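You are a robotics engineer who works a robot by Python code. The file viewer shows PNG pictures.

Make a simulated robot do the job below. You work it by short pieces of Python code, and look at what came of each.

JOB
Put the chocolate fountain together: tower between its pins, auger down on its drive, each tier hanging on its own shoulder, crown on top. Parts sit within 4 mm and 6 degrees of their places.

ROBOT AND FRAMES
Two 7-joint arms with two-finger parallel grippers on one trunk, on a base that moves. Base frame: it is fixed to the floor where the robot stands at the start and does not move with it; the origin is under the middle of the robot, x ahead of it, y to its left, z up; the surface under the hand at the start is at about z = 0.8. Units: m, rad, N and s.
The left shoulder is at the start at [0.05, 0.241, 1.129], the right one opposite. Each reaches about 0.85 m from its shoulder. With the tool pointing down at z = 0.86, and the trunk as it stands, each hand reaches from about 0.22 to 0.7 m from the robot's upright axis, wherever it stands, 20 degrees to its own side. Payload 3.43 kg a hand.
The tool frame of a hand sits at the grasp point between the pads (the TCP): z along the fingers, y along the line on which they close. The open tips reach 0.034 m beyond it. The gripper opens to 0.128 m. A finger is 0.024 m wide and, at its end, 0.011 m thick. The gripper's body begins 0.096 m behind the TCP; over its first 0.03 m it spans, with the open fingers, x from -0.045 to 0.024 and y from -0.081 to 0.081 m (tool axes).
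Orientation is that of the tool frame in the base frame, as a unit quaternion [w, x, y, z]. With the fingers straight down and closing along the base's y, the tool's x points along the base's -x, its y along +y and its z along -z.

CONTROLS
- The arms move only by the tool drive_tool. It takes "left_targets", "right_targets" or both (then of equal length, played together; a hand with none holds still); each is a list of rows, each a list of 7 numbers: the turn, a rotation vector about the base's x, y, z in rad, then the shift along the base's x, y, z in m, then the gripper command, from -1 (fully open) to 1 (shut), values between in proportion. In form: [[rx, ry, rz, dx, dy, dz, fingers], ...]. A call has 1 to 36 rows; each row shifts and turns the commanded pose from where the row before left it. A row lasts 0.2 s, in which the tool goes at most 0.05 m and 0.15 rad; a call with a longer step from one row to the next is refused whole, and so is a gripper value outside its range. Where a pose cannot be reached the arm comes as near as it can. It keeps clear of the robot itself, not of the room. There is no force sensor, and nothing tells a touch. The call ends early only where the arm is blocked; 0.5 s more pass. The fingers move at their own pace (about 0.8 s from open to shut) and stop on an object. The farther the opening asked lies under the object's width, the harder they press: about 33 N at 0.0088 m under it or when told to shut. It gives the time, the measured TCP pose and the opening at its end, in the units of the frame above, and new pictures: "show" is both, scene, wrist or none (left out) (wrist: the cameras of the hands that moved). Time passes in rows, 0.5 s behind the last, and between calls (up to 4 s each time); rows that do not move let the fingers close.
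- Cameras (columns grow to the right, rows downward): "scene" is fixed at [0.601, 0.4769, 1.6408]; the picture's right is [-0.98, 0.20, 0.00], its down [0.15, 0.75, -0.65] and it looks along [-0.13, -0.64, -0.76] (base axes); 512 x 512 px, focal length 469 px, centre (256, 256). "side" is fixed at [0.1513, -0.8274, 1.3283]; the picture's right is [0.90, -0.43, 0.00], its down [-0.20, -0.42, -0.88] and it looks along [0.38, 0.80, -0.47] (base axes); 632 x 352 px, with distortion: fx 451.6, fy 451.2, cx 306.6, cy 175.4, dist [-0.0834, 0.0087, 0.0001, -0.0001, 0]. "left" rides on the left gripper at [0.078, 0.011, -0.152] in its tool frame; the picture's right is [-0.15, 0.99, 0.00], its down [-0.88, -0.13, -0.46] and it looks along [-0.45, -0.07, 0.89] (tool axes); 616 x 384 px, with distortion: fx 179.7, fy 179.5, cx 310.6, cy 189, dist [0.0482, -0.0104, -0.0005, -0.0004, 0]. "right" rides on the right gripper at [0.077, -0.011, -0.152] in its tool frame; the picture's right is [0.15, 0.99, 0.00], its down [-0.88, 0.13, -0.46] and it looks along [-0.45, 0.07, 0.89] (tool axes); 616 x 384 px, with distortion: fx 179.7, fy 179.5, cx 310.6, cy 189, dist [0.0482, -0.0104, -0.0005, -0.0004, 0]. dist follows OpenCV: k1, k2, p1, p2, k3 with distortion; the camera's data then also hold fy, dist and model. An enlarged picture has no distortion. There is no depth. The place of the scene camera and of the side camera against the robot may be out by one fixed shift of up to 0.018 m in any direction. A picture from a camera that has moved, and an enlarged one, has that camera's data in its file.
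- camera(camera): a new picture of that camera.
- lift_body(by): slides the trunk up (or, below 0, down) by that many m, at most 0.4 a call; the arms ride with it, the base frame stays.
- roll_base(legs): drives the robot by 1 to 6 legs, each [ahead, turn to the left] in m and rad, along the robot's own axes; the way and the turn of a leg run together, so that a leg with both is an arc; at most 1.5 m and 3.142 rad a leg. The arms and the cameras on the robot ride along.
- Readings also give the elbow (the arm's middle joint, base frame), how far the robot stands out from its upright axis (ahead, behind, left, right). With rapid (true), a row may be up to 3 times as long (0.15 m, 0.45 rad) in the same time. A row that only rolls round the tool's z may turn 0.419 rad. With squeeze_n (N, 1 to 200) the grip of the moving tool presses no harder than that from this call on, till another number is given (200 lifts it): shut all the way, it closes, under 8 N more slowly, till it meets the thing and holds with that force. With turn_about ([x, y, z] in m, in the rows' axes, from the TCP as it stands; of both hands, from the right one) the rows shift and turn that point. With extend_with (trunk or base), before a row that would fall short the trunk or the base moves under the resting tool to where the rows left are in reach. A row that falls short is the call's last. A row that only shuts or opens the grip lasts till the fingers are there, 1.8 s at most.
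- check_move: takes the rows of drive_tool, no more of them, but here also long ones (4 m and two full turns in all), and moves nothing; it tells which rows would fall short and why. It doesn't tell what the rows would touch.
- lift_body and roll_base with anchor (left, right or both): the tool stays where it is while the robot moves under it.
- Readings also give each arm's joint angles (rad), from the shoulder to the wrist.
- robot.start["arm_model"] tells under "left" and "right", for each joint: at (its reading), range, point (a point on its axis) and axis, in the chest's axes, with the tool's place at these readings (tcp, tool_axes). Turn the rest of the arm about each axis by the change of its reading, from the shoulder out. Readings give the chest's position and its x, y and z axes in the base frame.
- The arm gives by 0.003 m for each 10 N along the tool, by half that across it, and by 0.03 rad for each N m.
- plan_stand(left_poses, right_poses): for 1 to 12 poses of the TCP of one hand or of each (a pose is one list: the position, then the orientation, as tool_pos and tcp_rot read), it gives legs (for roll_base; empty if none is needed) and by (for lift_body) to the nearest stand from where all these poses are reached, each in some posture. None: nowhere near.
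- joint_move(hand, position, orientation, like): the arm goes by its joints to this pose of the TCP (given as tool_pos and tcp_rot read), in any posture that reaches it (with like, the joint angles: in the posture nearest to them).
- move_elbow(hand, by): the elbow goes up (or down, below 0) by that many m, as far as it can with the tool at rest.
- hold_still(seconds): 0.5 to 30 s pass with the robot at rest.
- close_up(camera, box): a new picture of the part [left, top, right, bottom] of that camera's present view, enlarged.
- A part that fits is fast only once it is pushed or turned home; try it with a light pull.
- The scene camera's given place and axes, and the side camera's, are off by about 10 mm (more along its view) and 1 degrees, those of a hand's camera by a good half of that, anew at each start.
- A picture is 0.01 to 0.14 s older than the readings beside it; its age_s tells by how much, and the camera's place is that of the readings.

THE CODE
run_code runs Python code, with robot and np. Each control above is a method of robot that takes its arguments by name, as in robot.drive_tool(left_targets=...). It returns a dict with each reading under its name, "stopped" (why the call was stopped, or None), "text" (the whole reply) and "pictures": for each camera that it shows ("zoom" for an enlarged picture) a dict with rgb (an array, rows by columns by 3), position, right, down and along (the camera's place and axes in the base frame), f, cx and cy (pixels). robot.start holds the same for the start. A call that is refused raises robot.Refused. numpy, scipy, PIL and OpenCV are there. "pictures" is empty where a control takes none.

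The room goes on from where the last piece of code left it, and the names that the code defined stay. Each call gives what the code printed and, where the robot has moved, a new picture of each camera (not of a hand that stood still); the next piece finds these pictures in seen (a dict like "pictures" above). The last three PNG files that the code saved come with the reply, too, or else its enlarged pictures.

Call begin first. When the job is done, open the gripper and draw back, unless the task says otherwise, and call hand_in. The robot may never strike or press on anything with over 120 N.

Request:
begin()

```text
The code runs in /workdir/runs/start0.
time_s: 0.0
left_tool_pos: [0.3722, -0.0119, 1.1588]
left_tcp_rot: [0.0, 0.0, 1.0, 0.0]
left_opening: 0.1281
left_joint angles: [2.162, 0.145, -1.436, 1.419, 2.136, -1.847, 1.395]
left_elbow: [0.3078, 0.2669, 1.3062]
right_tool_pos: [0.3093, -0.4031, 1.1954]
right_tcp_rot: [0.0, 0.0, 1.0, 0.0]
right_opening: 0.1279
right_joint angles: [0.061, 2.115, 0.525, 1.716, -0.885, 1.983, -2.712]
right_elbow: [0.0586, -0.4989, 1.2986]
trunk travel left (down, up): [-0.3, 0.101]
robot x, y, heading: [-0.002, -0.0001, -0.003]
stands out: [0.417, 0.28, 0.327, 0.572]
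chest position: [0.0008, -0.0006, 1.1288]
chest axes: [[1.0, 0.0, 0.0], [0.0, 1.0, 0.0], [0.0, 0.0, 1.0]]
at 0 s; pictures: scene, right, left, side
```

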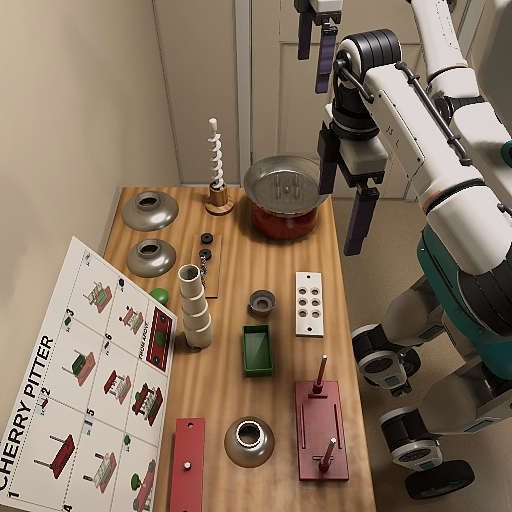

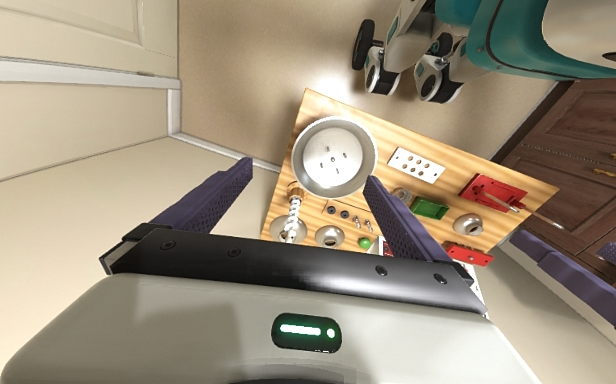

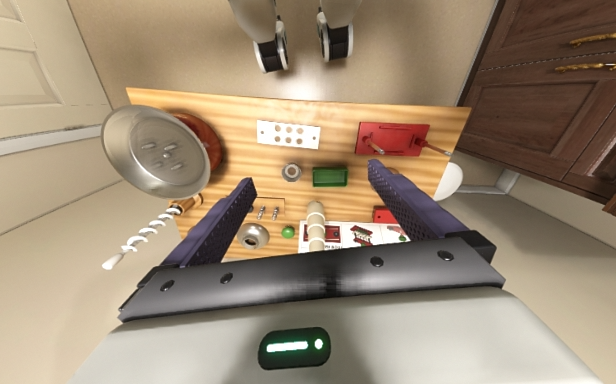

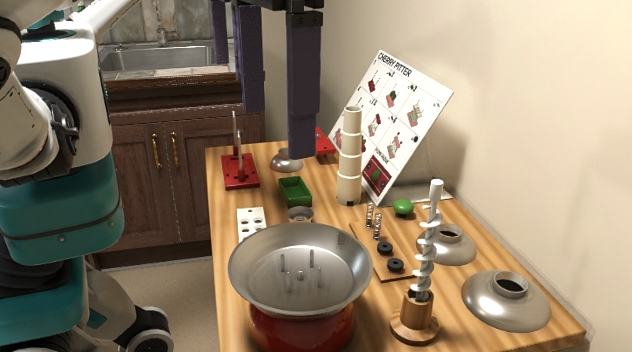

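```python
from PIL import Image
import cv2, json
def sv(p,name):
    Image.fromarray(p['rgb']).save(name)
def cu(cam,box,name):
    r=robot.close_up(camera=cam,box=box)
    p=r['pictures']['zoom']; sv(p,name); return p
print(robot.start.keys())
print({k:(v if k!='rgb' else v.shape) for k,v in robot.start['pictures']['left'].items()})
print(robot.start['arm_model'])
z1=cu('scene',[110,100,350,340],'a.png')
z2=cu('side',[210,170,420,352],'b.png')
z3=cu('side',[370,160,570,352],'c.png')
print({k:(v if k!='rgb' else v.shape) for k,v in z1.items()})
```

```text
dict_keys(['stopped', 'text', 'time_s', 'left_tool_pos', 'left_tcp_rot', 'left_opening', 'left_joint angles', 'left_elbow', 'right_tool_pos', 'right_tcp_rot', 'right_opening', 'right_joint angles', 'right_elbow', 'trunk travel left (down, up)', 'robot x, y, heading', 'stands out', 'chest position', 'chest axes', 'pictures', 'arm_model'])
{'position': array([2.9540e-01, 1.2000e-03, 1.3107e+00]), 'right': array([ 0.1452,  0.9893, -0.    ]), 'down': array([ 0.8808, -0.1293,  0.4554]), 'along': array([ 0.4505, -0.0662, -0.8903]), 'f': 179.7, 'cx': 310.6, 'cy': 189.0, 'fy': 179.5, 'dist': array([ 0.0482, -0.0104, -0.0005, -0.0004,  0.    ]), 'model': 'radial', 'age_s': 0.082, 'rgb': (384, 616, 3)}
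{'left': {'at': [2.16176, 0.14556, -1.4371, 1.4186, 2.13663, -1.84656, 1.39417], 'range': [[-1.15192, 2.96706], [-0.40143, 2.56563], [-2.56563, 2.56563], [0.03491, 2.51327], [-2.86234, 2.86234], [-2.00713, 2.00713], [-3.00197, 3.00197]], 'point': [[0.05, 0.1767, 0.0], [0.05, 0.2411, 0.0], [0.1264, 0.2546, 0.0513], [0.3056, 0.2665, 0.1747], [0.3379, 0.1814, 0.2112], [0.3724, -0.0119, 0.2667], [0.3724, -0.0118, 0.2117]], 'axis': [[0.0, -1.0, 0.0], [-0.5572, 0.0, 0.8304], [-0.8216, -0.145, -0.5513], [0.5683, -0.1318, -0.8122], [-0.1691, 0.9473, -0.2721], [-0.9844, -0.1758, -0.0002], [-0.0001, -0.0003, 1.0]], 'slides': [False, False, False, False, False, False, False], 'tcp': [0.3725, -0.0118, 0.0307], 'tool_axes': [[-1.0, -0.0002, -0.0001], [-0.0002, 1.0, 0.0003], [0.0001, 0.0003, -1.0]]}, 'right': {'at': [0.06091, 2.11586, 0.52587, 1.71583, -0.88488, 1.98339, -2.71259], 'range': [[-1.15192, 2.96706], [-0.40143, 2.56563], [-2.56563, 2.56563], [0.03491, 2.51327], [-2.86234, 2.86234], [-2.00713, 2.00713], [-3.00197, 3.00197]], 'point': [[0.05, -0.1768, 0.0], [0.05, -0.2412, 0.0], [0.0471, -0.3207, 0.0481], [0.057, -0.501, 0.1701], [0.1387, -0.4806, 0.2202], [0.3086, -0.4028, 0.3021], [0.3087, -0.4029, 0.2471]], 'axis': [[0.0, -1.0, 0.0], [-0.9981, 0.0, -0.0608], [-0.0315, -0.8551, 0.5175], [-0.5461, 0.4484, 0.7076], [0.8329, 0.3811, 0.4012], [-0.4153, 0.9097, -0.0019], [0.001, -0.0016, -1.0]], 'slides': [False, False, False, False, False, False, False], 'tcp': [0.3089, -0.4032, 0.0661], 'tool_axes': [[-1.0, 0.0007, -0.001], [0.0007, 1.0, -0.0016], [0.001, -0.0016, -1.0]]}}
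{'position': array([0.601 , 0.4769, 1.6408]), 'right': array([-0.9798,  0.2   ,  0.    ]), 'down': array([ 0.1522,  0.7459, -0.6485]), 'along': array([-0.1297, -0.6354, -0.7612]), 'f': 1001.5, 'cx': 311.5, 'cy': 332.8, 'age_s': 0.104, 'rgb': (512, 512, 3)}
at 0 s; pictures: a.png, b.png, c.png
```

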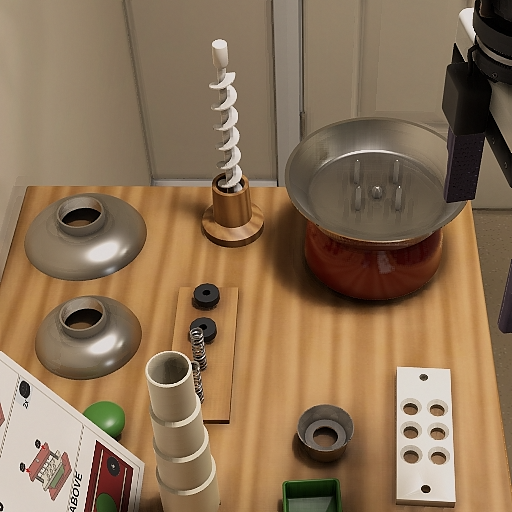

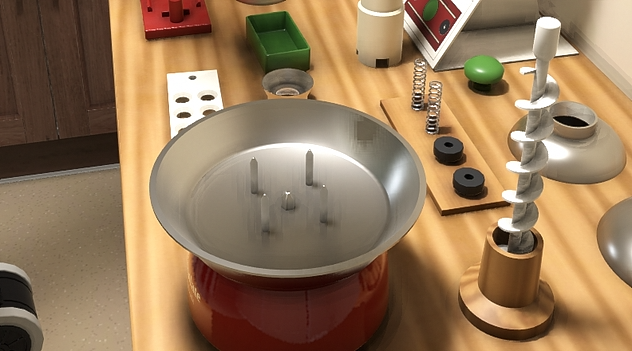

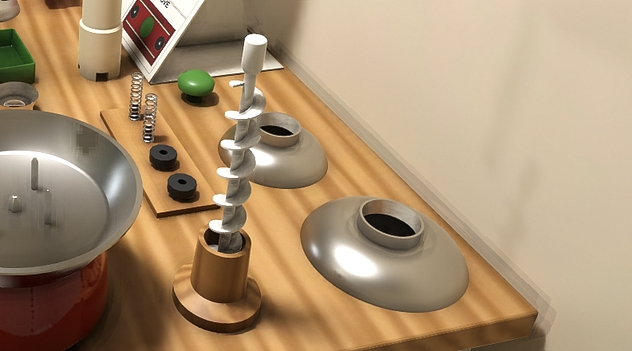

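```python
z4=cu('side',[290,90,420,230],'a.png')
z5=cu('scene',[160,250,290,380],'b.png')
z6=cu('scene',[240,150,330,240],'c.png')
```

```text
at 0 s; pictures: a.png, b.png, c.png
```

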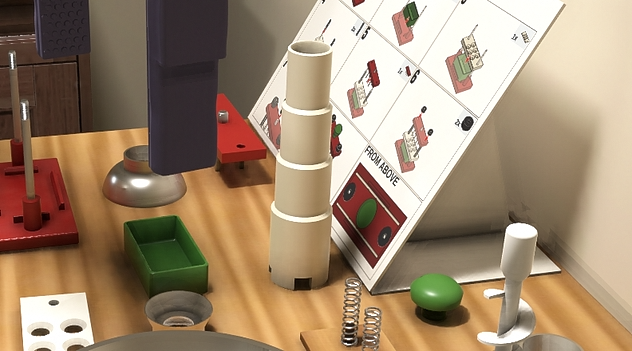

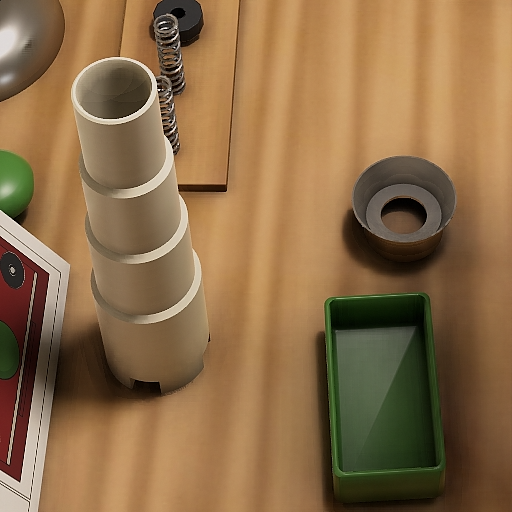

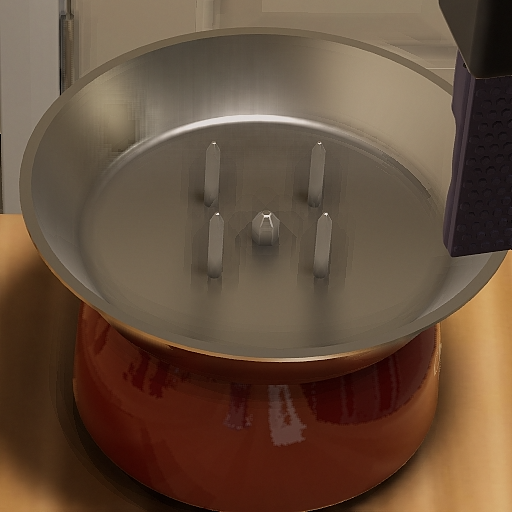

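```python
from scipy.spatial.transform import Rotation as Rot
from scipy.optimize import least_squares
np.set_printoptions(precision=4,suppress=True,linewidth=150)
def camR(p):
    M=np.array([p['right'],p['down'],p['along']],float).T
    U,_,Vt=np.linalg.svd(M); return U@Vt
def Kd(p):
    K=np.array([[p['f'],0,p['cx']],[0,p.get('fy',p['f']),p['cy']],[0,0,1.]])
    d=np.array(p['dist'],float) if p.get('dist') is not None else np.zeros(5)
    return K,d
def ray(p,u,v):
    K,d=Kd(p)
    n=cv2.undistortPointsIter(np.array([[[u,v]]],float),K,d,None,None,(3,100,1e-9))[0,0]
    r=camR(p)@np.array([n[0],n[1],1.]); return np.array(p['position'],float),r/np.linalg.norm(r)
def proj(p,X):
    K,d=Kd(p); X=np.atleast_2d(np.array(X,float))
    Xc=(X-p['position'])@camR(p)
    uv,_=cv2.projectPoints(Xc,np.zeros(3),np.zeros(3),K,d); return uv[:,0,:]
def onz(p,u,v,z):
    o,r=ray(p,u,v); return o+r*(z-o[2])/r[2]
def tri(obs):
    A=np.zeros((3,3));b=np.zeros(3);rs=[]
    for p,u,v in obs:
        o,r=ray(p,u,v);P=np.eye(3)-np.outer(r,r);A+=P;b+=P@o;rs.append((o,P))
    X=np.linalg.solve(A,b); return X,np.array([np.linalg.norm(P@(X-o)) for o,P in rs])
S0=robot.start['pictures']
print('drive',tri([(z6,266,213),(z2,288,192)]))
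for a,b in [((214,143),(266,194)),((319,143),(324,186))]: pass
print('pin',tri([(z6,214,143),(z2,324,186)]))
print('pin',tri([(z6,319,143),(z2,264,194)]))
print('pin',tri([(z6,217,213),(z2,309,144)]))
print('pin',tri([(z6,326,213),(z2,253,157)]))
print('auger top',tri([(z1,219,44),(z3,255,39)]))
print('tower top',tri([(z5,116,90),(z4,310,47)]))
print('crown',tri([(z5,405,195),(z4,179,307)]))
print('tierL',tri([(z1,80,211),(z3,391,217)]))
print('tierM',tri([(z1,83,314),(z3,276,124)]))
print('tierS',tri([(S0['scene'],249,433),(z4,143,153)]))
print('table corner',tri([(S0['scene'],122,187),(z3,537,308)]))
print('table corner',tri([(S0['scene'],330,188),(S0['left'],126,88),(S0['right'],306,88)]))
print('bowl',tri([(z6,266,213),(S0['left'],164,156),(S0['right'],333,159)]))
```

```text
drive (array([ 0.3616, -0.3489,  0.8899]), array([0.0045, 0.0045]))
pin (array([ 0.379 , -0.3755,  0.9093]), array([0.0049, 0.0049]))
pin (array([ 0.3352, -0.3651,  0.9099]), array([0.0041, 0.0041]))
pin (array([ 0.3892, -0.328 ,  0.913 ]), array([0.0051, 0.0051]))
pin (array([ 0.3442, -0.3211,  0.9104]), array([0.0045, 0.0045]))
auger top (array([ 0.5188, -0.4333,  1.0437]), array([0.0059, 0.0059]))
tower top (array([ 0.6198, -0.0449,  1.0045]), array([0.0079, 0.0079]))
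crown (array([ 0.4757, -0.0935,  0.8129]), array([0.0061, 0.0061]))
tierL (array([ 0.6993, -0.4548,  0.8224]), array([0.0055, 0.0055]))
tierM (array([ 0.7056, -0.2887,  0.821 ]), array([0.0059, 0.0059]))
tierS (array([0.56  , 0.1843, 0.8235]), array([0.0064, 0.0064]))
table corner (array([ 0.7697, -0.565 ,  0.78  ]), array([0.0045, 0.0045]))
table corner (array([ 0.216 , -0.429 ,  0.7985]), array([0.0058, 0.0073, 0.0023]))
bowl (array([ 0.3638, -0.3369,  0.9055]), array([0.0053, 0.0076, 0.0031]))
at 0 s; pictures: none, as the robot has not moved
```

```python
import time
t=time.time()
r1=cu('right',[280,125,385,191],'a.png')
r2=cu('right',[255,175,375,250],'b.png')
l1=cu('left',[235,150,375,260],'c.png')
print(time.time()-t)
print({k:(v if k!='rgb' else v.shape) for k,v in r1.items()})
print({k:(v if k!='rgb' else v.shape) for k,v in l1.items()})
```

```text
3.9162278175354004
{'position': array([ 0.2297, -0.4128,  1.3474]), 'right': array([-0.1466,  0.9892, -0.0024]), 'down': array([0.8802, 0.1316, 0.4558]), 'along': array([ 0.4512,  0.0648, -0.8901]), 'f': 1054.0, 'cx': 180.9, 'cy': 373.1, 'age_s': 0.096, 'rgb': (385, 616, 3)}
{'position': array([0.2954, 0.0012, 1.3107]), 'right': array([ 0.1452,  0.9893, -0.    ]), 'down': array([ 0.8808, -0.1293,  0.4554]), 'along': array([ 0.4505, -0.0662, -0.8903]), 'f': 631.3, 'cx': 327.1, 'cy': 136.8, 'age_s': 0.082, 'rgb': (385, 616, 3)}
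at 0 s; pictures: a.png, b.png, c.png
```

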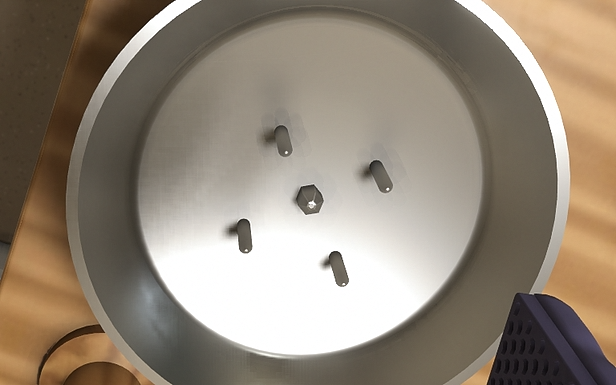

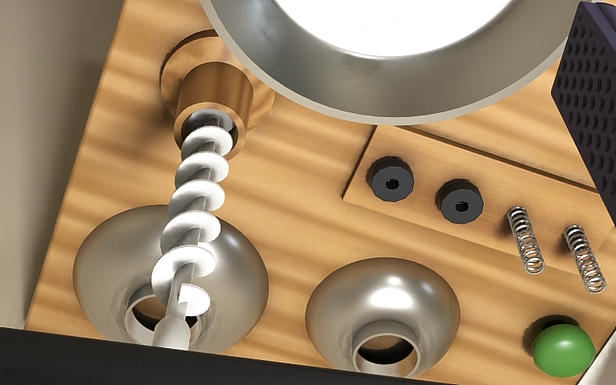

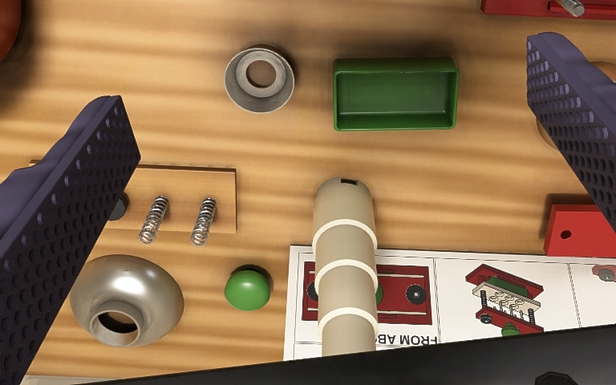

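```python
import pickle, os
ST={'r':robot.start}
GR={'left':-1.0,'right':-1.0}
def q2R(q): return Rot.from_quat([q[1],q[2],q[3],q[0]]).as_matrix()
def R2q(R):
    q=Rot.from_matrix(R).as_quat(); return [float(q[3]),float(q[0]),float(q[1]),float(q[2])]
def upd(r):
    if 'left_tool_pos' in r: ST['r']=r
    if r.get('stopped'): print('STOPPED:',r['stopped'])
    return r
def pose(h):
    r=ST['r']; return np.array(r[h+'_tool_pos'],float),q2R(r[h+'_tcp_rot'])
def joints(h): return np.array(ST['r'][h+'_joint angles'],float)
R0=np.diag([-1.,1,-1])
def ori(head,tilt,roll=0):
    # fingers lean toward heading by tilt from straight down; roll 0: camera below/behind, 180: camera on top
    return (Rot.from_euler('z',head,degrees=True)*Rot.from_euler('y',-tilt,degrees=True)).as_matrix()@R0@Rot.from_euler('z',roll,degrees=True).as_matrix()
def w2g(w): return float(np.clip(1-2*w/0.128,-1,1))
def mkrows(p0,Ra,p1,Rb,g,step=0.04,rstep=0.12):
    rv=Rot.from_matrix(Rb@Ra.T).as_rotvec(); d=np.array(p1)-p0
    n=int(max(1,np.ceil(np.linalg.norm(d)/step),np.ceil(np.linalg.norm(rv)/rstep)))
    return [list(map(float,np.r_[rv/n,d/n,g])) for _ in range(n)]
def pathrows(h,wps,step=0.04,rstep=0.12,g=None):
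    p,R=pose(h); rows=[]
    g=GR[h] if g is None else g
    for p1,R1 in wps:
        p1=p if p1 is None else np.array(p1,float); R1=R if R1 is None else R1
        rows+=mkrows(p,R,p1,R1,g,step,rstep); p,R=p1,R1
    return rows,p,R
def status(h):
    r=ST['r']; p,R=pose(h)
    print(h,'p',p,'z',R[:,2],'x',R[:,0],'open',r[h+'_opening'],'q',joints(h),'elb',np.array(r[h+'_elbow']),'chest',r['chest position'][2],'t',r['time_s'])
def go(h,wps,step=0.04,rstep=0.12,g=None,v=True,**kw):
    if g is not None: GR[h]=g
    rows,p,R=pathrows(h,wps,step,rstep)
    for i in range(0,len(rows),36):
        r=upd(robot.drive_tool(**{h+'_targets':rows[i:i+36]},**kw))
        if r.get('stopped'): print(r['text']); break
    pm,Rm=pose(h)
    if v:
        status(h); print('   err mm',(pm-p)*1000,'deg',np.degrees(Rot.from_matrix(Rm@R.T).as_rotvec()))
    return r
def chk(h,wps):
    p,R=pose(h); rows=[]
    for p1,R1 in wps:
        p1=p if p1 is None else np.array(p1,float); R1=R if R1 is None else R1
        rows+=mkrows(p,R,p1,R1,GR[h],1.0,1.0); p,R=p1,R1
    r=robot.check_move(**{h+'_targets':rows}); print(r['text']); return r
AM=robot.start['arm_model']
def fk(h,q,chest=None):
    m=AM[h]; Rc=np.eye(3); t=np.zeros(3); pts=[]
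    for i in range(7):
        a=np.array(m['axis'][i]);a=a/np.linalg.norm(a);pt=np.array(m['point'][i])
        pts.append(Rc@pt+t)
        Ri=Rot.from_rotvec(a*(q[i]-m['at'][i])).as_matrix()
        t=Rc@(pt-Ri@pt)+t; Rc=Rc@Ri
    c=np.array(ST['r']['chest position']) if chest is None else np.array(chest)
    return Rc@np.array(m['tcp'])+t+c, Rc@np.array(m['tool_axes']).T, np.array(pts)+c
print(fk('left',joints('left')))
print(fk('right',np.zeros(7)))
r=chk('left',[([0.42,0.15,1.15],ori(0,0)),([0.42,0.15,1.15],ori(-45,0)),([0.45,0.1,1.12],ori(45,0))])
print(r.keys())
r=chk('right',[([0.40,-0.30,1.15],ori(0,0)),([0.40,-0.3,1.15],ori(60,0)),([0.45,-0.25,1.12],ori(-45,0))])
```

```text
(array([ 0.3731, -0.0126,  1.1597]), array([[-1.    ,  0.0002,  0.0011],
       [ 0.0002,  1.    ,  0.0005],
       [-0.0011,  0.0005, -1.    ]]), array([[ 0.0508,  0.1761,  1.1288],
       [ 0.0508,  0.2405,  1.1288],
       [ 0.1272,  0.2539,  1.1801],
       [ 0.3064,  0.2657,  1.3036],
       [ 0.3385,  0.1806,  1.3401],
       [ 0.3727, -0.0127,  1.3957],
       [ 0.3728, -0.0126,  1.3407]]))
(array([ 0.0508, -0.2419,  0.2829]), array([[-1.    ,  0.    , -0.0001],
       [ 0.    ,  1.    ,  0.    ],
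       [ 0.0001,  0.    , -1.    ]]), array([[ 0.0508, -0.1774,  1.1288],
       [ 0.0508, -0.2418,  1.1288],
       [ 0.0508, -0.2418,  1.0358],
       [ 0.0709, -0.2419,  0.8188],
       [ 0.0509, -0.2419,  0.7229],
       [ 0.0508, -0.2419,  0.5189],
       [ 0.0508, -0.2419,  0.4639]]))
every row is in reach
dict_keys(['stopped', 'text', 'every row is in reach', 'pictures'])
right hand would fall short: row 3, 4 (row 3: joint 6, 7 at its end (1 is at the shoulder); short by 0.001 m and 0.349 rad; another posture of the arm reaches the last pose; with extend_with the robot looks for a place from which the rows are in reach)
at 0 s; pictures: scene, side
```

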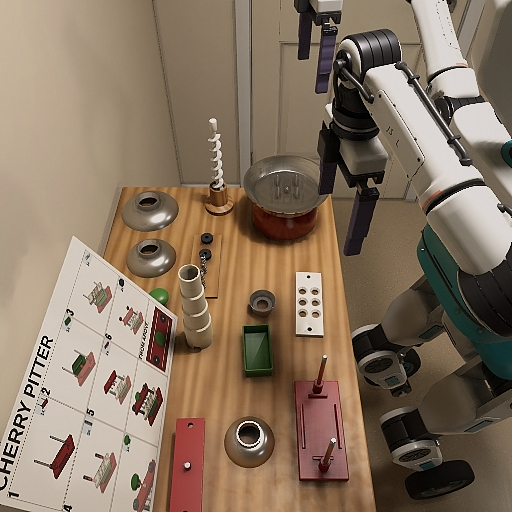

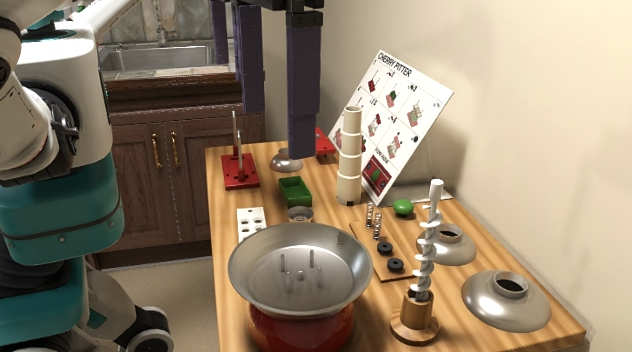

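```python
VIEWS=[]
def zm(cam,box):
    return robot.close_up(camera=cam,box=[int(round(b)) for b in box])['pictures']['zoom']
def mosaic(cam,tag=''):
    base=robot.camera(camera=cam)['pictures'][cam]
    if cam in('left','right'):
        boxes=[[103,10,308,138],[308,10,513,138],[103,132,308,260],[308,132,513,260]]
    elif cam=='scene':
        boxes=[[x,y,x+170,y+170] for x in (40,200) for y in (180,340)]+[[180,100,350,270],[0,330,170,500]]
    else:
        boxes=[[200,130,410,247],[200,235,410,352],[390,235,600,352],[320,45,530,162],[330,140,540,257]]
    tiles=[zm(cam,b) for b in boxes]
    V={'cam':cam,'base':base,'tiles':tiles,'tag':tag,'pose':pose(cam) if cam in('left','right') else None}
    VIEWS.append(V); return V
mosaic('left'); mosaic('right')
for p,R in [([0.45,0.08,1.13],ori(45,0)),([0.45,0.0,1.13],ori(-45,0)),([0.47,-0.03,1.13],ori(-100,0)),([0.47,0.02,1.13],ori(-175,0))]:
    go('left',[(p,R)]); mosaic('left')
def sheet(ims,name,cols=2,w=616):
    ims=[cv2.resize(i,(w,int(i.shape[0]*w/i.shape[1])),interpolation=cv2.INTER_AREA if i.shape[1]>w else cv2.INTER_CUBIC) for i in ims]
    H=max(i.shape[0] for i in ims); rows=(len(ims)+cols-1)//cols
    out=np.zeros((rows*H,cols*w,3),np.uint8)
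    for k,i in enumerate(ims): out[(k//cols)*H:(k//cols)*H+i.shape[0],(k%cols)*w:(k%cols+1)*w]=i
    Image.fromarray(out).save(name)
sheet([V['base']['rgb'] for V in VIEWS[2:]],'a.png')
sheet([t['rgb'] for t in VIEWS[3]['tiles']],'b.png')
```

```text
left p [0.4509 0.0793 1.1308] z [ 0.0008 -0.0018 -1.    ] x [-0.7049 -0.7093  0.0008] open 0.1281 q [ 2.196  0.347 -1.703  1.396  2.136 -1.754  1.852] elb [0.2923 0.3277 1.3013] chest 1.1292 t 1.9
   err mm [ 0.9 -0.7  0.8] deg [-0.1059 -0.0439  0.178 ]
left p [0.4483 0.0007 1.1296] z [ 0.0008  0.0018 -1.    ] x [-0.7055  0.7088  0.0008] open 0.1281 q [ 2.053  0.119 -1.482  1.22   1.986 -1.857  0.396] elb [0.3231 0.2576 1.2697] chest 1.1284 t 5.2
   err mm [-1.7  0.7 -0.4] deg [ 0.1058 -0.0438 -0.134 ]
left p [ 0.4692 -0.0305  1.1296] z [ 0.0028 -0.0003 -1.    ] x [0.1776 0.9841 0.0003] open 0.1281 q [ 2.021 -0.019 -1.454  1.014  1.913 -1.887 -0.634] elb [0.3289 0.2177 1.2656] chest 1.1287 t 7.2
   err mm [-0.8 -0.5 -0.4] deg [-0.0141 -0.1615 -0.2274]
left p [0.4712 0.0209 1.1302] z [ 0.0021 -0.0019 -1.    ] x [0.9958 0.0919 0.0019] open 0.1281 q [ 2.054  0.145 -1.518  1.168  1.977 -1.859 -1.957] elb [0.3231 0.2647 1.2716] chest 1.1289 t 9.8
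   err mm [1.2 0.9 0.2] deg [-0.1095 -0.1195  0.2728]
at 10 s; pictures: scene, left, side, a.png, b.png
```

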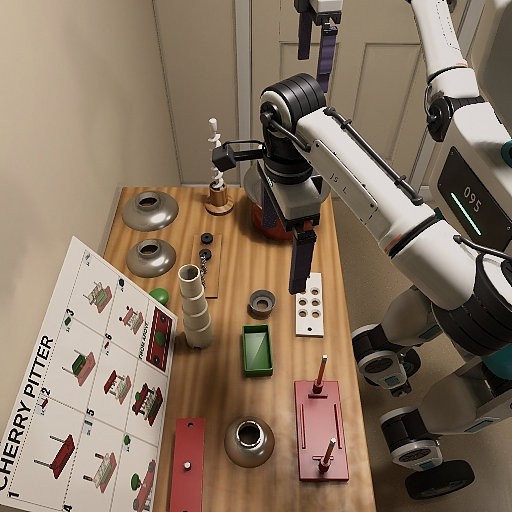

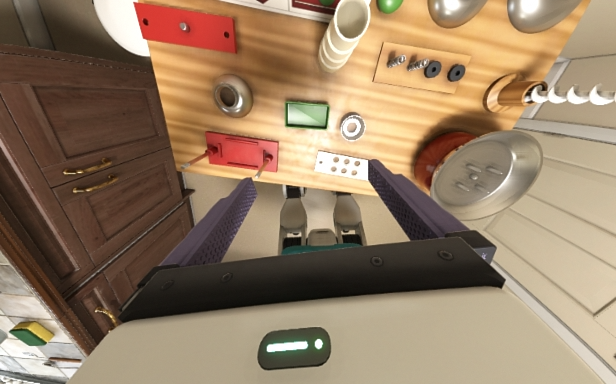

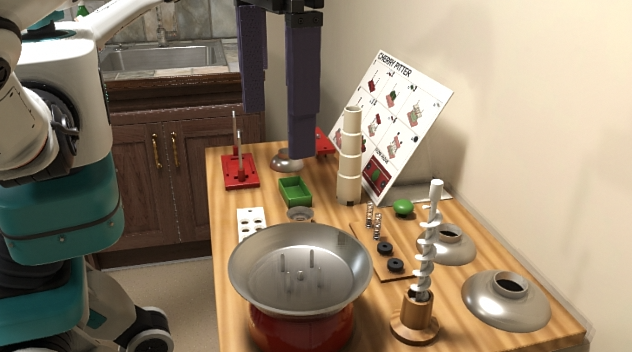

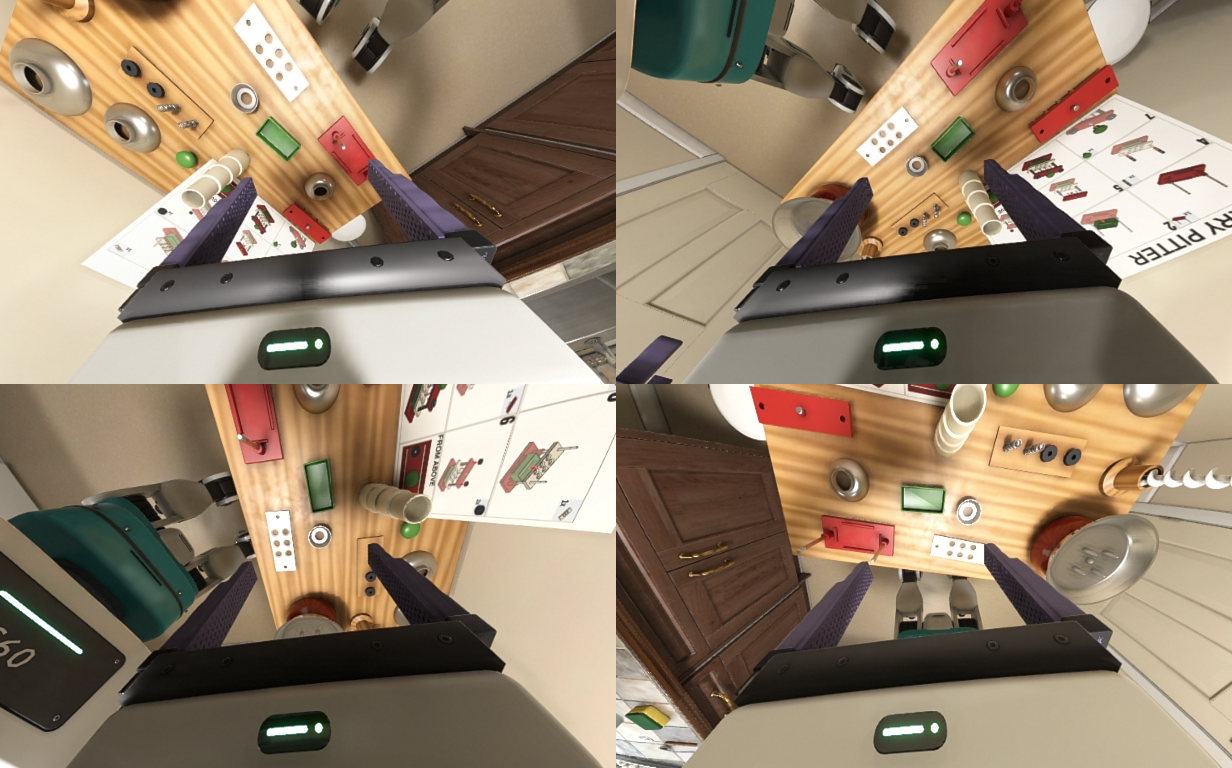

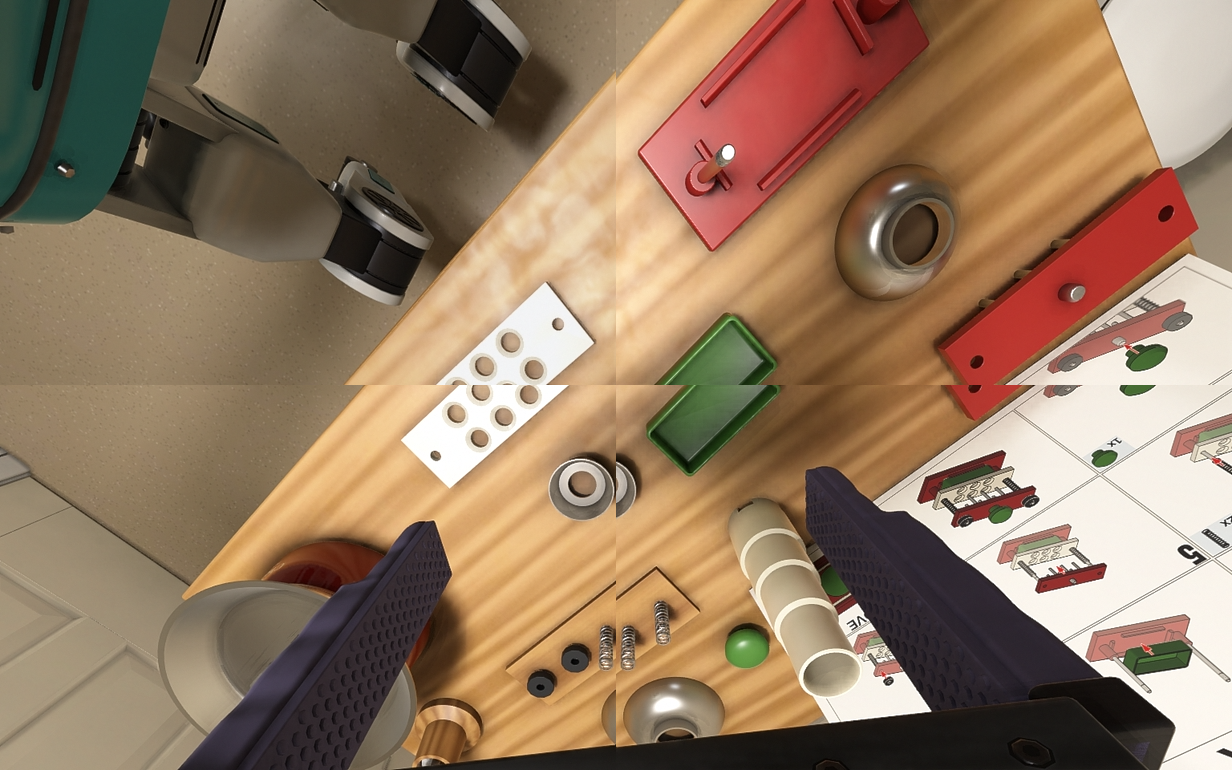

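```python
wps=[([0.47,0.02,1.10],ori(-15,40,180)),([0.46,0.12,1.07],ori(-40,35,180)),([0.50,0.20,1.08],ori(10,35,180)),([0.45,0.33,1.12],ori(-30,45,180))]
r=chk('left',wps)
if r.get('every row is in reach') is not None:
    for w in wps:
        go('left',[w]); mosaic('left')
    sheet([V['base']['rgb'] for V in VIEWS[-4:]],'a.png')
```

```text
left hand would fall short: row 4 (row 4: joint 7 at its end (1 is at the shoulder); short by 0.004 m and 0.017 rad; another posture of the arm reaches the last pose; with extend_with the robot looks for a place from which the rows are in reach)
at 10 s; pictures: scene, side
```

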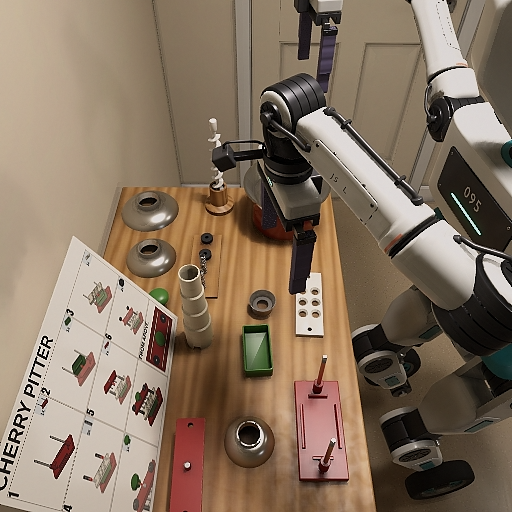

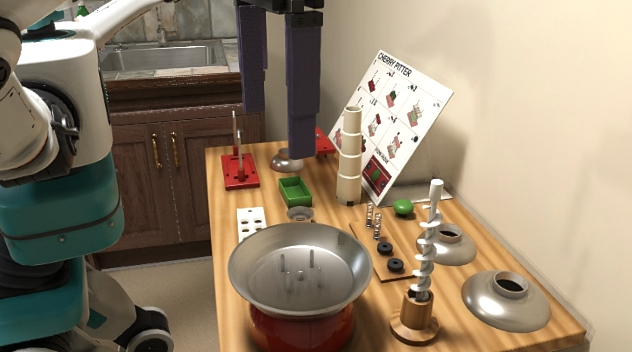

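```python
LO=np.array(AM['left']['range'])[:,0]; HI=np.array(AM['left']['range'])[:,1]
def rodr(a,th):
    K=np.array([[0,-a[2],a[1]],[a[2],0,-a[0]],[-a[1],a[0],0]]); return np.eye(3)+np.sin(th)*K+(1-np.cos(th))*K@K
AX={h:np.array(AM[h]['axis'])/np.linalg.norm(AM[h]['axis'],axis=1)[:,None] for h in AM}
PT={h:np.array(AM[h]['point']) for h in AM}
def fkj(h,q,c):
    m=AM[h]; Rc=np.eye(3); t=np.zeros(3); pts=[];axs=[]
    for i in range(7):
        a=AX[h][i];pt=PT[h][i]
        pts.append(Rc@pt+t); axs.append(Rc@a)
        Ri=rodr(a,q[i]-m['at'][i]); t=Rc@(pt-Ri@pt)+t; Rc=Rc@Ri
    p=Rc@np.array(m['tcp'])+t; pts=np.array(pts);axs=np.array(axs)
    J=np.r_[np.cross(axs,p-pts).T,axs.T]
    return p+c,Rc@np.array(m['tool_axes']).T,pts+c,J
def ik(h,p,R,q0,c=None,it=60):
    c=np.array(ST['r']['chest position']) if c is None else np.array(c)
    q=np.array(q0,float)
    for k in range(it):
        pp,RR,pts,J=fkj(h,q,c)
        e=np.r_[p-pp,0.3*Rot.from_matrix(R@RR.T).as_rotvec()]
        if np.linalg.norm(e)<2e-4: return q,pts
        J=J.copy();J[3:]*=0.3
        for _ in range(2):
            dq=J.T@np.linalg.solve(J@J.T+1e-4*np.eye(6),e)
            bad=((q>=HI-0.021)&(dq>0))|((q<=LO+0.021)&(dq<0))
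            if not bad.any(): break
            J[:,bad]=0
        dq*=min(1,0.4/max(1e-9,np.abs(dq).max()))
        q=np.clip(q+dq,LO+0.02,HI-0.02)
    return None,None
def iks(h,p,R,c=None,n=40,show=True):
    rng=np.random.default_rng(0); out=[]
    for k in range(n):
        q,pts=ik(h,np.array(p,float),R,rng.uniform(LO,HI),c)
        if q is not None: out.append((q,pts))
    out.sort(key=lambda s:(np.sign(s[0][5]),s[1][3][2]))
    if show:
        last=None
        for q,pts in out:
            if last is None or np.abs(q-last).max()>0.3:
                print('  q',np.round(q,2),'elb',np.round(pts[3],2),'wr',np.round(pts[5],2),'marg %.2f'%min((q-LO).min(),(HI-q).min())); last=q
    return out
wps=[([0.47,0.02,1.10],ori(-15,40,180)),([0.46,0.12,1.07],ori(-25,30,180)),([0.50,0.20,1.08],ori(10,35,180)),([0.45,0.33,1.12],ori(-10,30,180))]
r=chk('left',wps)
if 'every row is in reach' in r['text']:
    for w in wps:
        go('left',[w]); mosaic('left')
    sheet([V['base']['rgb'] for V in VIEWS[-4:]],'a.png')
```

```text
every row is in reach
left p [0.4711 0.0201 1.0997] z [ 0.6208 -0.1641 -0.7666] x [ 0.7396 -0.2018  0.6421] open 0.1281 q [ 2.091  0.452 -1.588  2.005  1.405 -1.388 -1.791] elb [0.3015 0.3549 1.2746] chest 1.13 t 11.7
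   err mm [ 1.1  0.1 -0.3] deg [ 0.2307 -0.0065 -0.0754]
left p [0.4607 0.1206 1.0701] z [ 0.4506 -0.2093 -0.8679] x [ 0.7857 -0.3687  0.4968] open 0.1281 q [ 2.     0.805 -1.552  2.075  1.597 -1.372 -2.262] elb [0.2591 0.449  1.2298] chest 1.13 t 12.9
   err mm [0.7 0.6 0.1] deg [ 0.1774  0.1508 -0.0831]
left p [0.4977 0.1986 1.0783] z [ 0.5659  0.096  -0.8189] x [0.8059 0.1452 0.574 ] open 0.1281 q [ 2.084  0.806 -1.677  2.042  1.407 -1.543 -1.742] elb [0.249  0.452  1.2382] chest 1.1298 t 14.6
   err mm [-2.3 -1.4 -1.7] deg [-0.2661 -0.0744  0.0193]
left p [0.4498 0.331  1.1192] z [ 0.4942 -0.0897 -0.8647] x [ 0.8517 -0.1492  0.5023] open 0.1281 q [ 2.138  1.293 -1.529  2.011  1.686 -1.587 -2.569] elb [0.1369 0.5355 1.1882] chest 1.1298 t 15.8
   err mm [-0.2  1.  -0.8] deg [-0.1764 -0.1215 -0.0215]
at 16 s; pictures: scene, left, side, a.png
```

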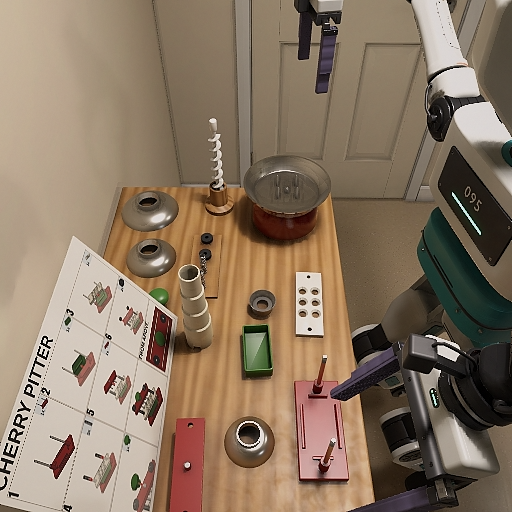

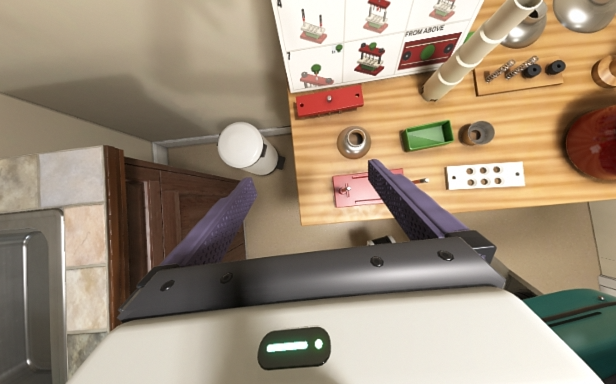

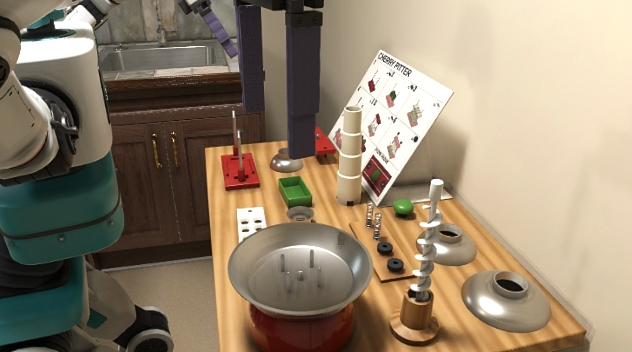

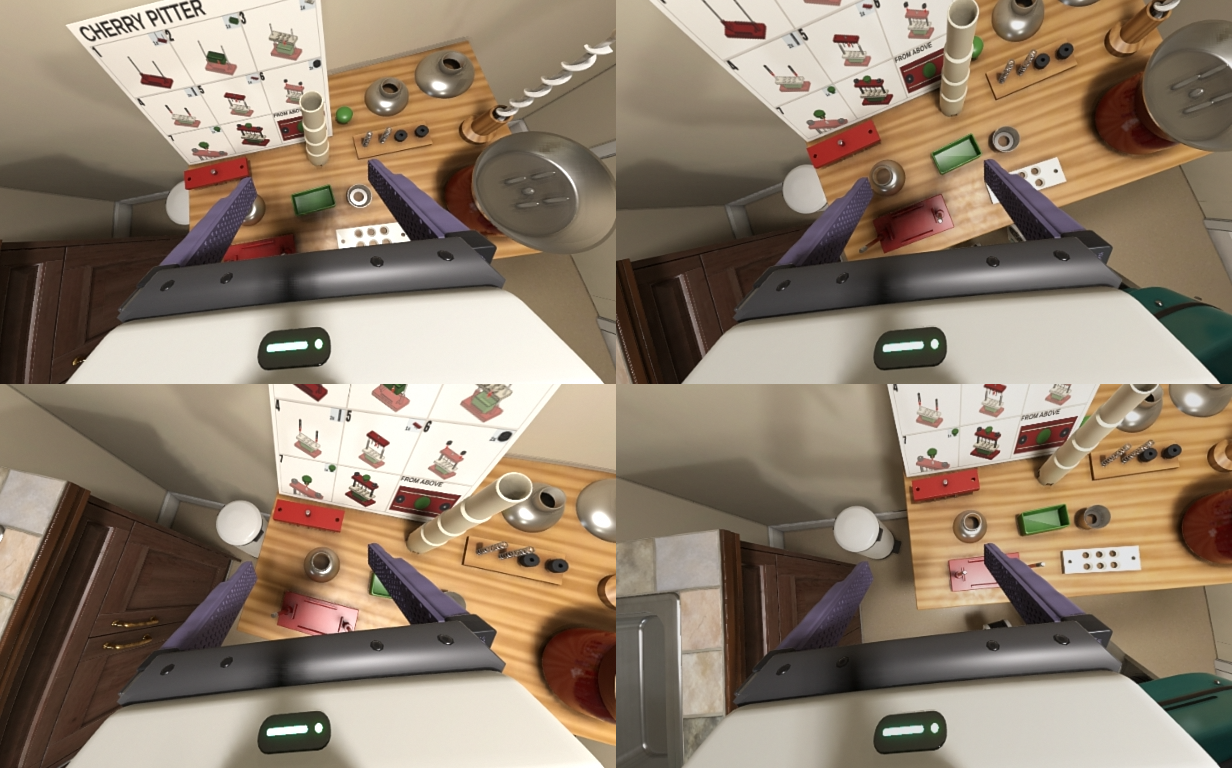

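```python
mosaic('scene'); mosaic('side')
wps=[([0.42,-0.20,1.14],ori(0,0)),([0.45,-0.15,1.13],ori(-50,0)),([0.46,-0.15,1.13],ori(-110,0)),([0.45,-0.18,1.13],ori(-175,0)),([0.48,-0.14,1.10],ori(25,40,180)),([0.50,-0.28,1.12],ori(15,35,180)),([0.40,-0.36,1.13],ori(60,30,180))]
r=chk('right',wps)
if 'every row is in reach' in r['text']:
    for w in wps:
        go('right',[w]); mosaic('right')
    sheet([V['base']['rgb'] for V in VIEWS[-7:]],'a.png')
```

```text
right hand would fall short: row 2, 3, 4, 5 (row 2: joint 2 at its end (1 is at the shoulder); short by 0.013 m and 0.175 rad; another posture of the arm reaches the last pose; with extend_with the robot looks for a place from which the rows are in reach)
at 16 s; pictures: scene, side, 087_zoom.png, 088_zoom.png, 089_zoom.png
```

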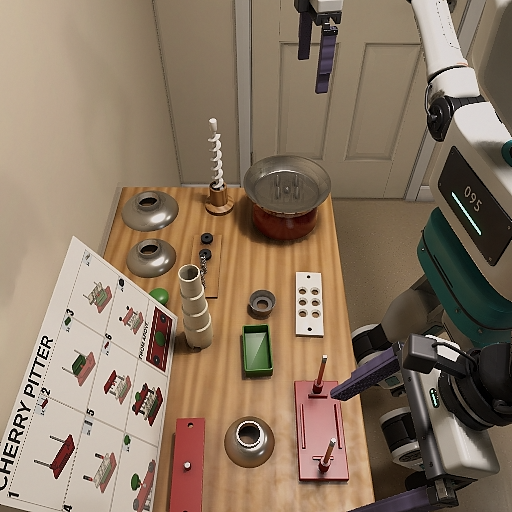

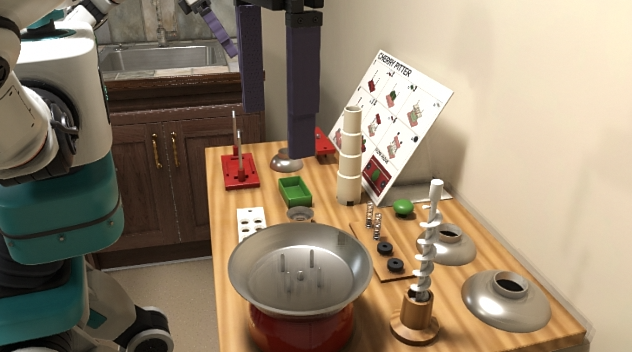

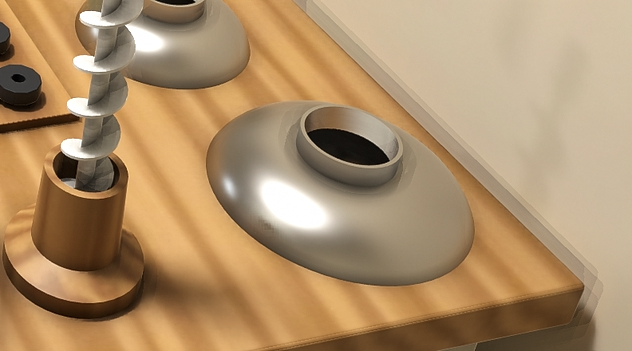

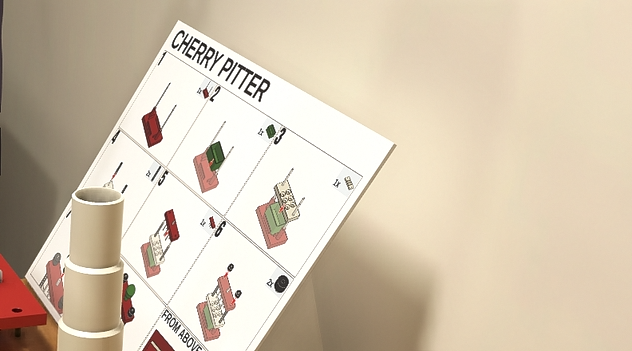

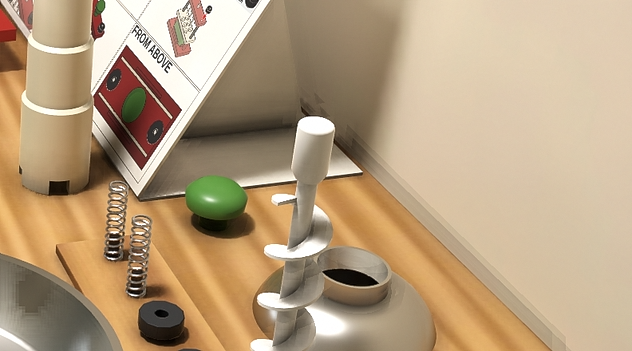

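```python
def mosaic(cam,tag=''):
    base=robot.camera(camera=cam)['pictures'][cam]
    boxes=[[103,10,308,138],[308,10,513,138],[103,132,308,260],[308,132,513,260]]
    tiles=[zm(cam,b) for b in boxes]
    V={'cam':cam,'base':base,'tiles':tiles,'tag':tag,'pose':pose(cam)}
    VIEWS.append(V); return V
for nm,p,R in [('cur',pose('right')[0],pose('right')[1]),('view',[0.42,-0.25,1.18],ori(0,0)),('view180',[0.42,-0.25,1.18],ori(0,0,180)),('tower pick',[0.62,-0.045,0.98],ori(25,55,180)),('tower place',[0.36,-0.34,1.08],ori(70,55,180)),('auger hi',[0.36,-0.34,1.38],ori(70,55,180))]:
    print(nm); o=iks('right',p,R,n=30)
```

```text
cur
  q [ 0.05  2.11  0.54  1.71  2.25 -1.99  0.43] elb [ 0.06 -0.5   1.3 ] wr [ 0.31 -0.4   1.43] marg 0.02
  q [ 0.22  2.45  0.09  1.71  2.49 -1.73  0.16] elb [ 0.02 -0.44  1.37] wr [ 0.31 -0.4   1.43] marg 0.11
  q [ 0.08  2.14  0.49  1.71 -0.87  1.96 -2.73] elb [ 0.05 -0.5   1.3 ] wr [ 0.31 -0.4   1.43] marg 0.04
  q [ 2.83 -0.36  2.07  1.71  0.45  1.59  2.1 ] elb [ 0.15 -0.15  1.41] wr [ 0.31 -0.4   1.43] marg 0.04
view
  q [ 2.29  0.77 -1.67  1.53  2.1  -1.99  0.85] elb [ 0.23 -0.44  1.29] wr [ 0.42 -0.25  1.42] marg 0.02
  q [-0.85  2.38  1.47  1.53  2.1  -1.99  0.85] elb [ 0.23 -0.44  1.29] wr [ 0.42 -0.25  1.42] marg 0.02
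  q [ 2.42  0.75 -1.86  1.53  2.18 -1.9   0.79] elb [ 0.21 -0.44  1.31] wr [ 0.42 -0.25  1.42] marg 0.10
  q [-0.41  2.54  0.79  1.53  2.42 -1.69  0.6 ] elb [ 0.17 -0.41  1.36] wr [ 0.42 -0.25  1.42] marg 0.03
  q [ 2.31  0.76 -1.69  1.53 -1.04  1.98 -2.3 ] elb [ 0.23 -0.44  1.29] wr [ 0.42 -0.25  1.42] marg 0.03
  q [ 2.62  0.68 -2.17  1.53 -0.82  1.77 -2.46] elb [ 0.18 -0.42  1.34] wr [ 0.42 -0.25  1.42] marg 0.24
  q [-0.4   2.55  0.77  1.53 -0.7   1.68 -2.55] elb [ 0.17 -0.4   1.37] wr [ 0.42 -0.25  1.42] marg 0.02
view180
  q [ 2.3   0.76 -1.67  1.53  2.1  -1.98 -2.29] elb [ 0.23 -0.44  1.29] wr [ 0.42 -0.25  1.42] marg 0.02
  q [-0.6   2.43  1.09  1.53  2.26 -1.82 -2.41] elb [ 0.2  -0.43  1.33] wr [ 0.42 -0.25  1.42] marg 0.13
  q [-0.41  2.54  0.78  1.53  2.43 -1.69 -2.55] elb [ 0.17 -0.4   1.37] wr [ 0.42 -0.25  1.42] marg 0.02
  q [-0.85  2.38  1.47  1.53 -1.04  1.99  0.85] elb [ 0.23 -0.44  1.29] wr [ 0.42 -0.25  1.42] marg 0.02
  q [ 2.3   0.76 -1.68  1.53 -1.04  1.98  0.85] elb [ 0.23 -0.44  1.29] wr [ 0.42 -0.25  1.42] marg 0.02
  q [-0.65  2.41  1.18  1.53 -0.92  1.86  0.76] elb [ 0.2  -0.43  1.32] wr [ 0.42 -0.25  1.42] marg 0.15
  q [ 2.66  0.65 -2.23  1.53 -0.79  1.74  0.66] elb [ 0.18 -0.42  1.35] wr [ 0.42 -0.25  1.42] marg 0.26
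  q [-0.4   2.55  0.77  1.53 -0.7   1.68  0.59] elb [ 0.17 -0.4   1.37] wr [ 0.42 -0.25  1.42] marg 0.02
  q [ 2.81  0.52 -2.52  1.53 -0.61  1.62  0.51] elb [ 0.15 -0.38  1.39] wr [ 0.42 -0.25  1.42] marg 0.05
tower pick
  q [ 0.72  0.07 -0.43  1.79  0.3  -1.44 -2.98] elb [ 0.27 -0.25  0.91] wr [ 0.44 -0.13  1.12] marg 0.02
  q [ 0.72  0.06 -0.43  1.79 -2.84  1.44  0.15] elb [ 0.27 -0.25  0.91] wr [ 0.44 -0.13  1.12] marg 0.02
  q [ 1.19  0.53 -1.14  1.79 -2.49  1.13  0.77] elb [ 0.31 -0.38  1.03] wr [ 0.44 -0.13  1.12] marg 0.38
  q [ 2.01  0.46 -2.18  1.79 -2.38  0.61  1.51] elb [ 0.31 -0.37  1.24] wr [ 0.44 -0.13  1.12] marg 0.38
  q [ 2.25  0.24 -2.53  1.79 -2.6   0.41  2.05] elb [ 0.3  -0.3   1.31] wr [ 0.44 -0.13  1.12] marg 0.03
tower place
  q [ 0.29  0.97  0.57  1.92  2.02 -1.88  2.53] elb [ 0.11 -0.5   0.98] wr [ 0.29 -0.52  1.22] marg 0.12
  q [ 0.12  2.43 -0.61  1.92 -2.84 -1.17  1.17] elb [ 0.04 -0.45  1.36] wr [ 0.29 -0.52  1.22] marg 0.03
  q [ 0.39  0.88  0.58  1.92 -1.18  1.99 -0.56] elb [ 0.14 -0.49  0.96] wr [ 0.29 -0.52  1.22] marg 0.02
  q [-0.01  1.17  0.66  1.92 -0.98  1.66 -0.74] elb [ 0.06 -0.53  1.02] wr [ 0.29 -0.52  1.22] marg 0.34
  q [ 2.95  1.89 -2.38  1.92 -0.91  1.58 -0.8 ] elb [ 0.05 -0.54  1.04] wr [ 0.29 -0.52  1.22] marg 0.02
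  q [-0.21  1.26  0.77  1.92 -0.91  1.57 -0.8 ] elb [ 0.05 -0.54  1.05] wr [ 0.29 -0.52  1.22] marg 0.43
  q [ 2.61  1.81 -2.14  1.92 -0.83  1.48 -0.88] elb [ 0.03 -0.55  1.07] wr [ 0.29 -0.52  1.22] marg 0.36
  q [ 1.77  1.77 -1.45  1.92 -0.68  1.36 -1.02] elb [ 0.01 -0.55  1.12] wr [ 0.29 -0.52  1.22] marg 0.59
  q [ 1.34  1.8  -1.1   1.92 -0.6   1.3  -1.1 ] elb [ 0.   -0.55  1.15] wr [ 0.29 -0.52  1.22] marg 0.59
  q [ 2.36 -0.03  1.95  1.92  1.18  1.99 -2.79] elb [ 0.27 -0.25  1.34] wr [ 0.29 -0.52  1.22] marg 0.02
  q [ 2.71  0.17  2.22  1.92  0.95  1.63 -2.58] elb [ 0.19 -0.31  1.4 ] wr [ 0.29 -0.52  1.22] marg 0.26
auger hi
  q [ 2.27  1.07 -1.06  1.14  2.34 -1.99  2.72] elb [ 0.17 -0.51  1.24] wr [ 0.29 -0.52  1.52] marg 0.02
  q [ 0.1   2.52 -0.07  1.14 -2.84 -1.78  1.92] elb [ 0.04 -0.42  1.38] wr [ 0.29 -0.52  1.52] marg 0.02
  q [-0.87  2.07  2.08  1.14 -0.8   1.99 -0.42] elb [ 0.17 -0.51  1.24] wr [ 0.29 -0.52  1.52] marg 0.02
  q [ 2.27  1.07 -1.06  1.14 -0.8   1.99 -0.42] elb [ 0.17 -0.51  1.24] wr [ 0.29 -0.52  1.52] marg 0.02
  q [-0.75  2.05  1.87  1.14 -0.72  1.94 -0.47] elb [ 0.15 -0.51  1.25] wr [ 0.29 -0.52  1.52] marg 0.06
  q [ 2.55  1.11 -1.52  1.14 -0.63  1.9  -0.53] elb [ 0.14 -0.51  1.26] wr [ 0.29 -0.52  1.52] marg 0.11
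  q [-0.29  2.06  1.11  1.14 -0.44  1.82 -0.67] elb [ 0.1  -0.51  1.28] wr [ 0.29 -0.52  1.52] marg 0.19
  q [ 2.89  1.07 -2.09  1.14 -0.41  1.81 -0.69] elb [ 0.1  -0.5   1.29] wr [ 0.29 -0.52  1.52] marg 0.08
  q [ 0.03  2.24  0.44  1.14 -0.09  1.75 -0.92] elb [ 0.06 -0.48  1.33] wr [ 0.29 -0.52  1.52] marg 0.25
at 16 s; pictures: none, as the robot has not moved
```

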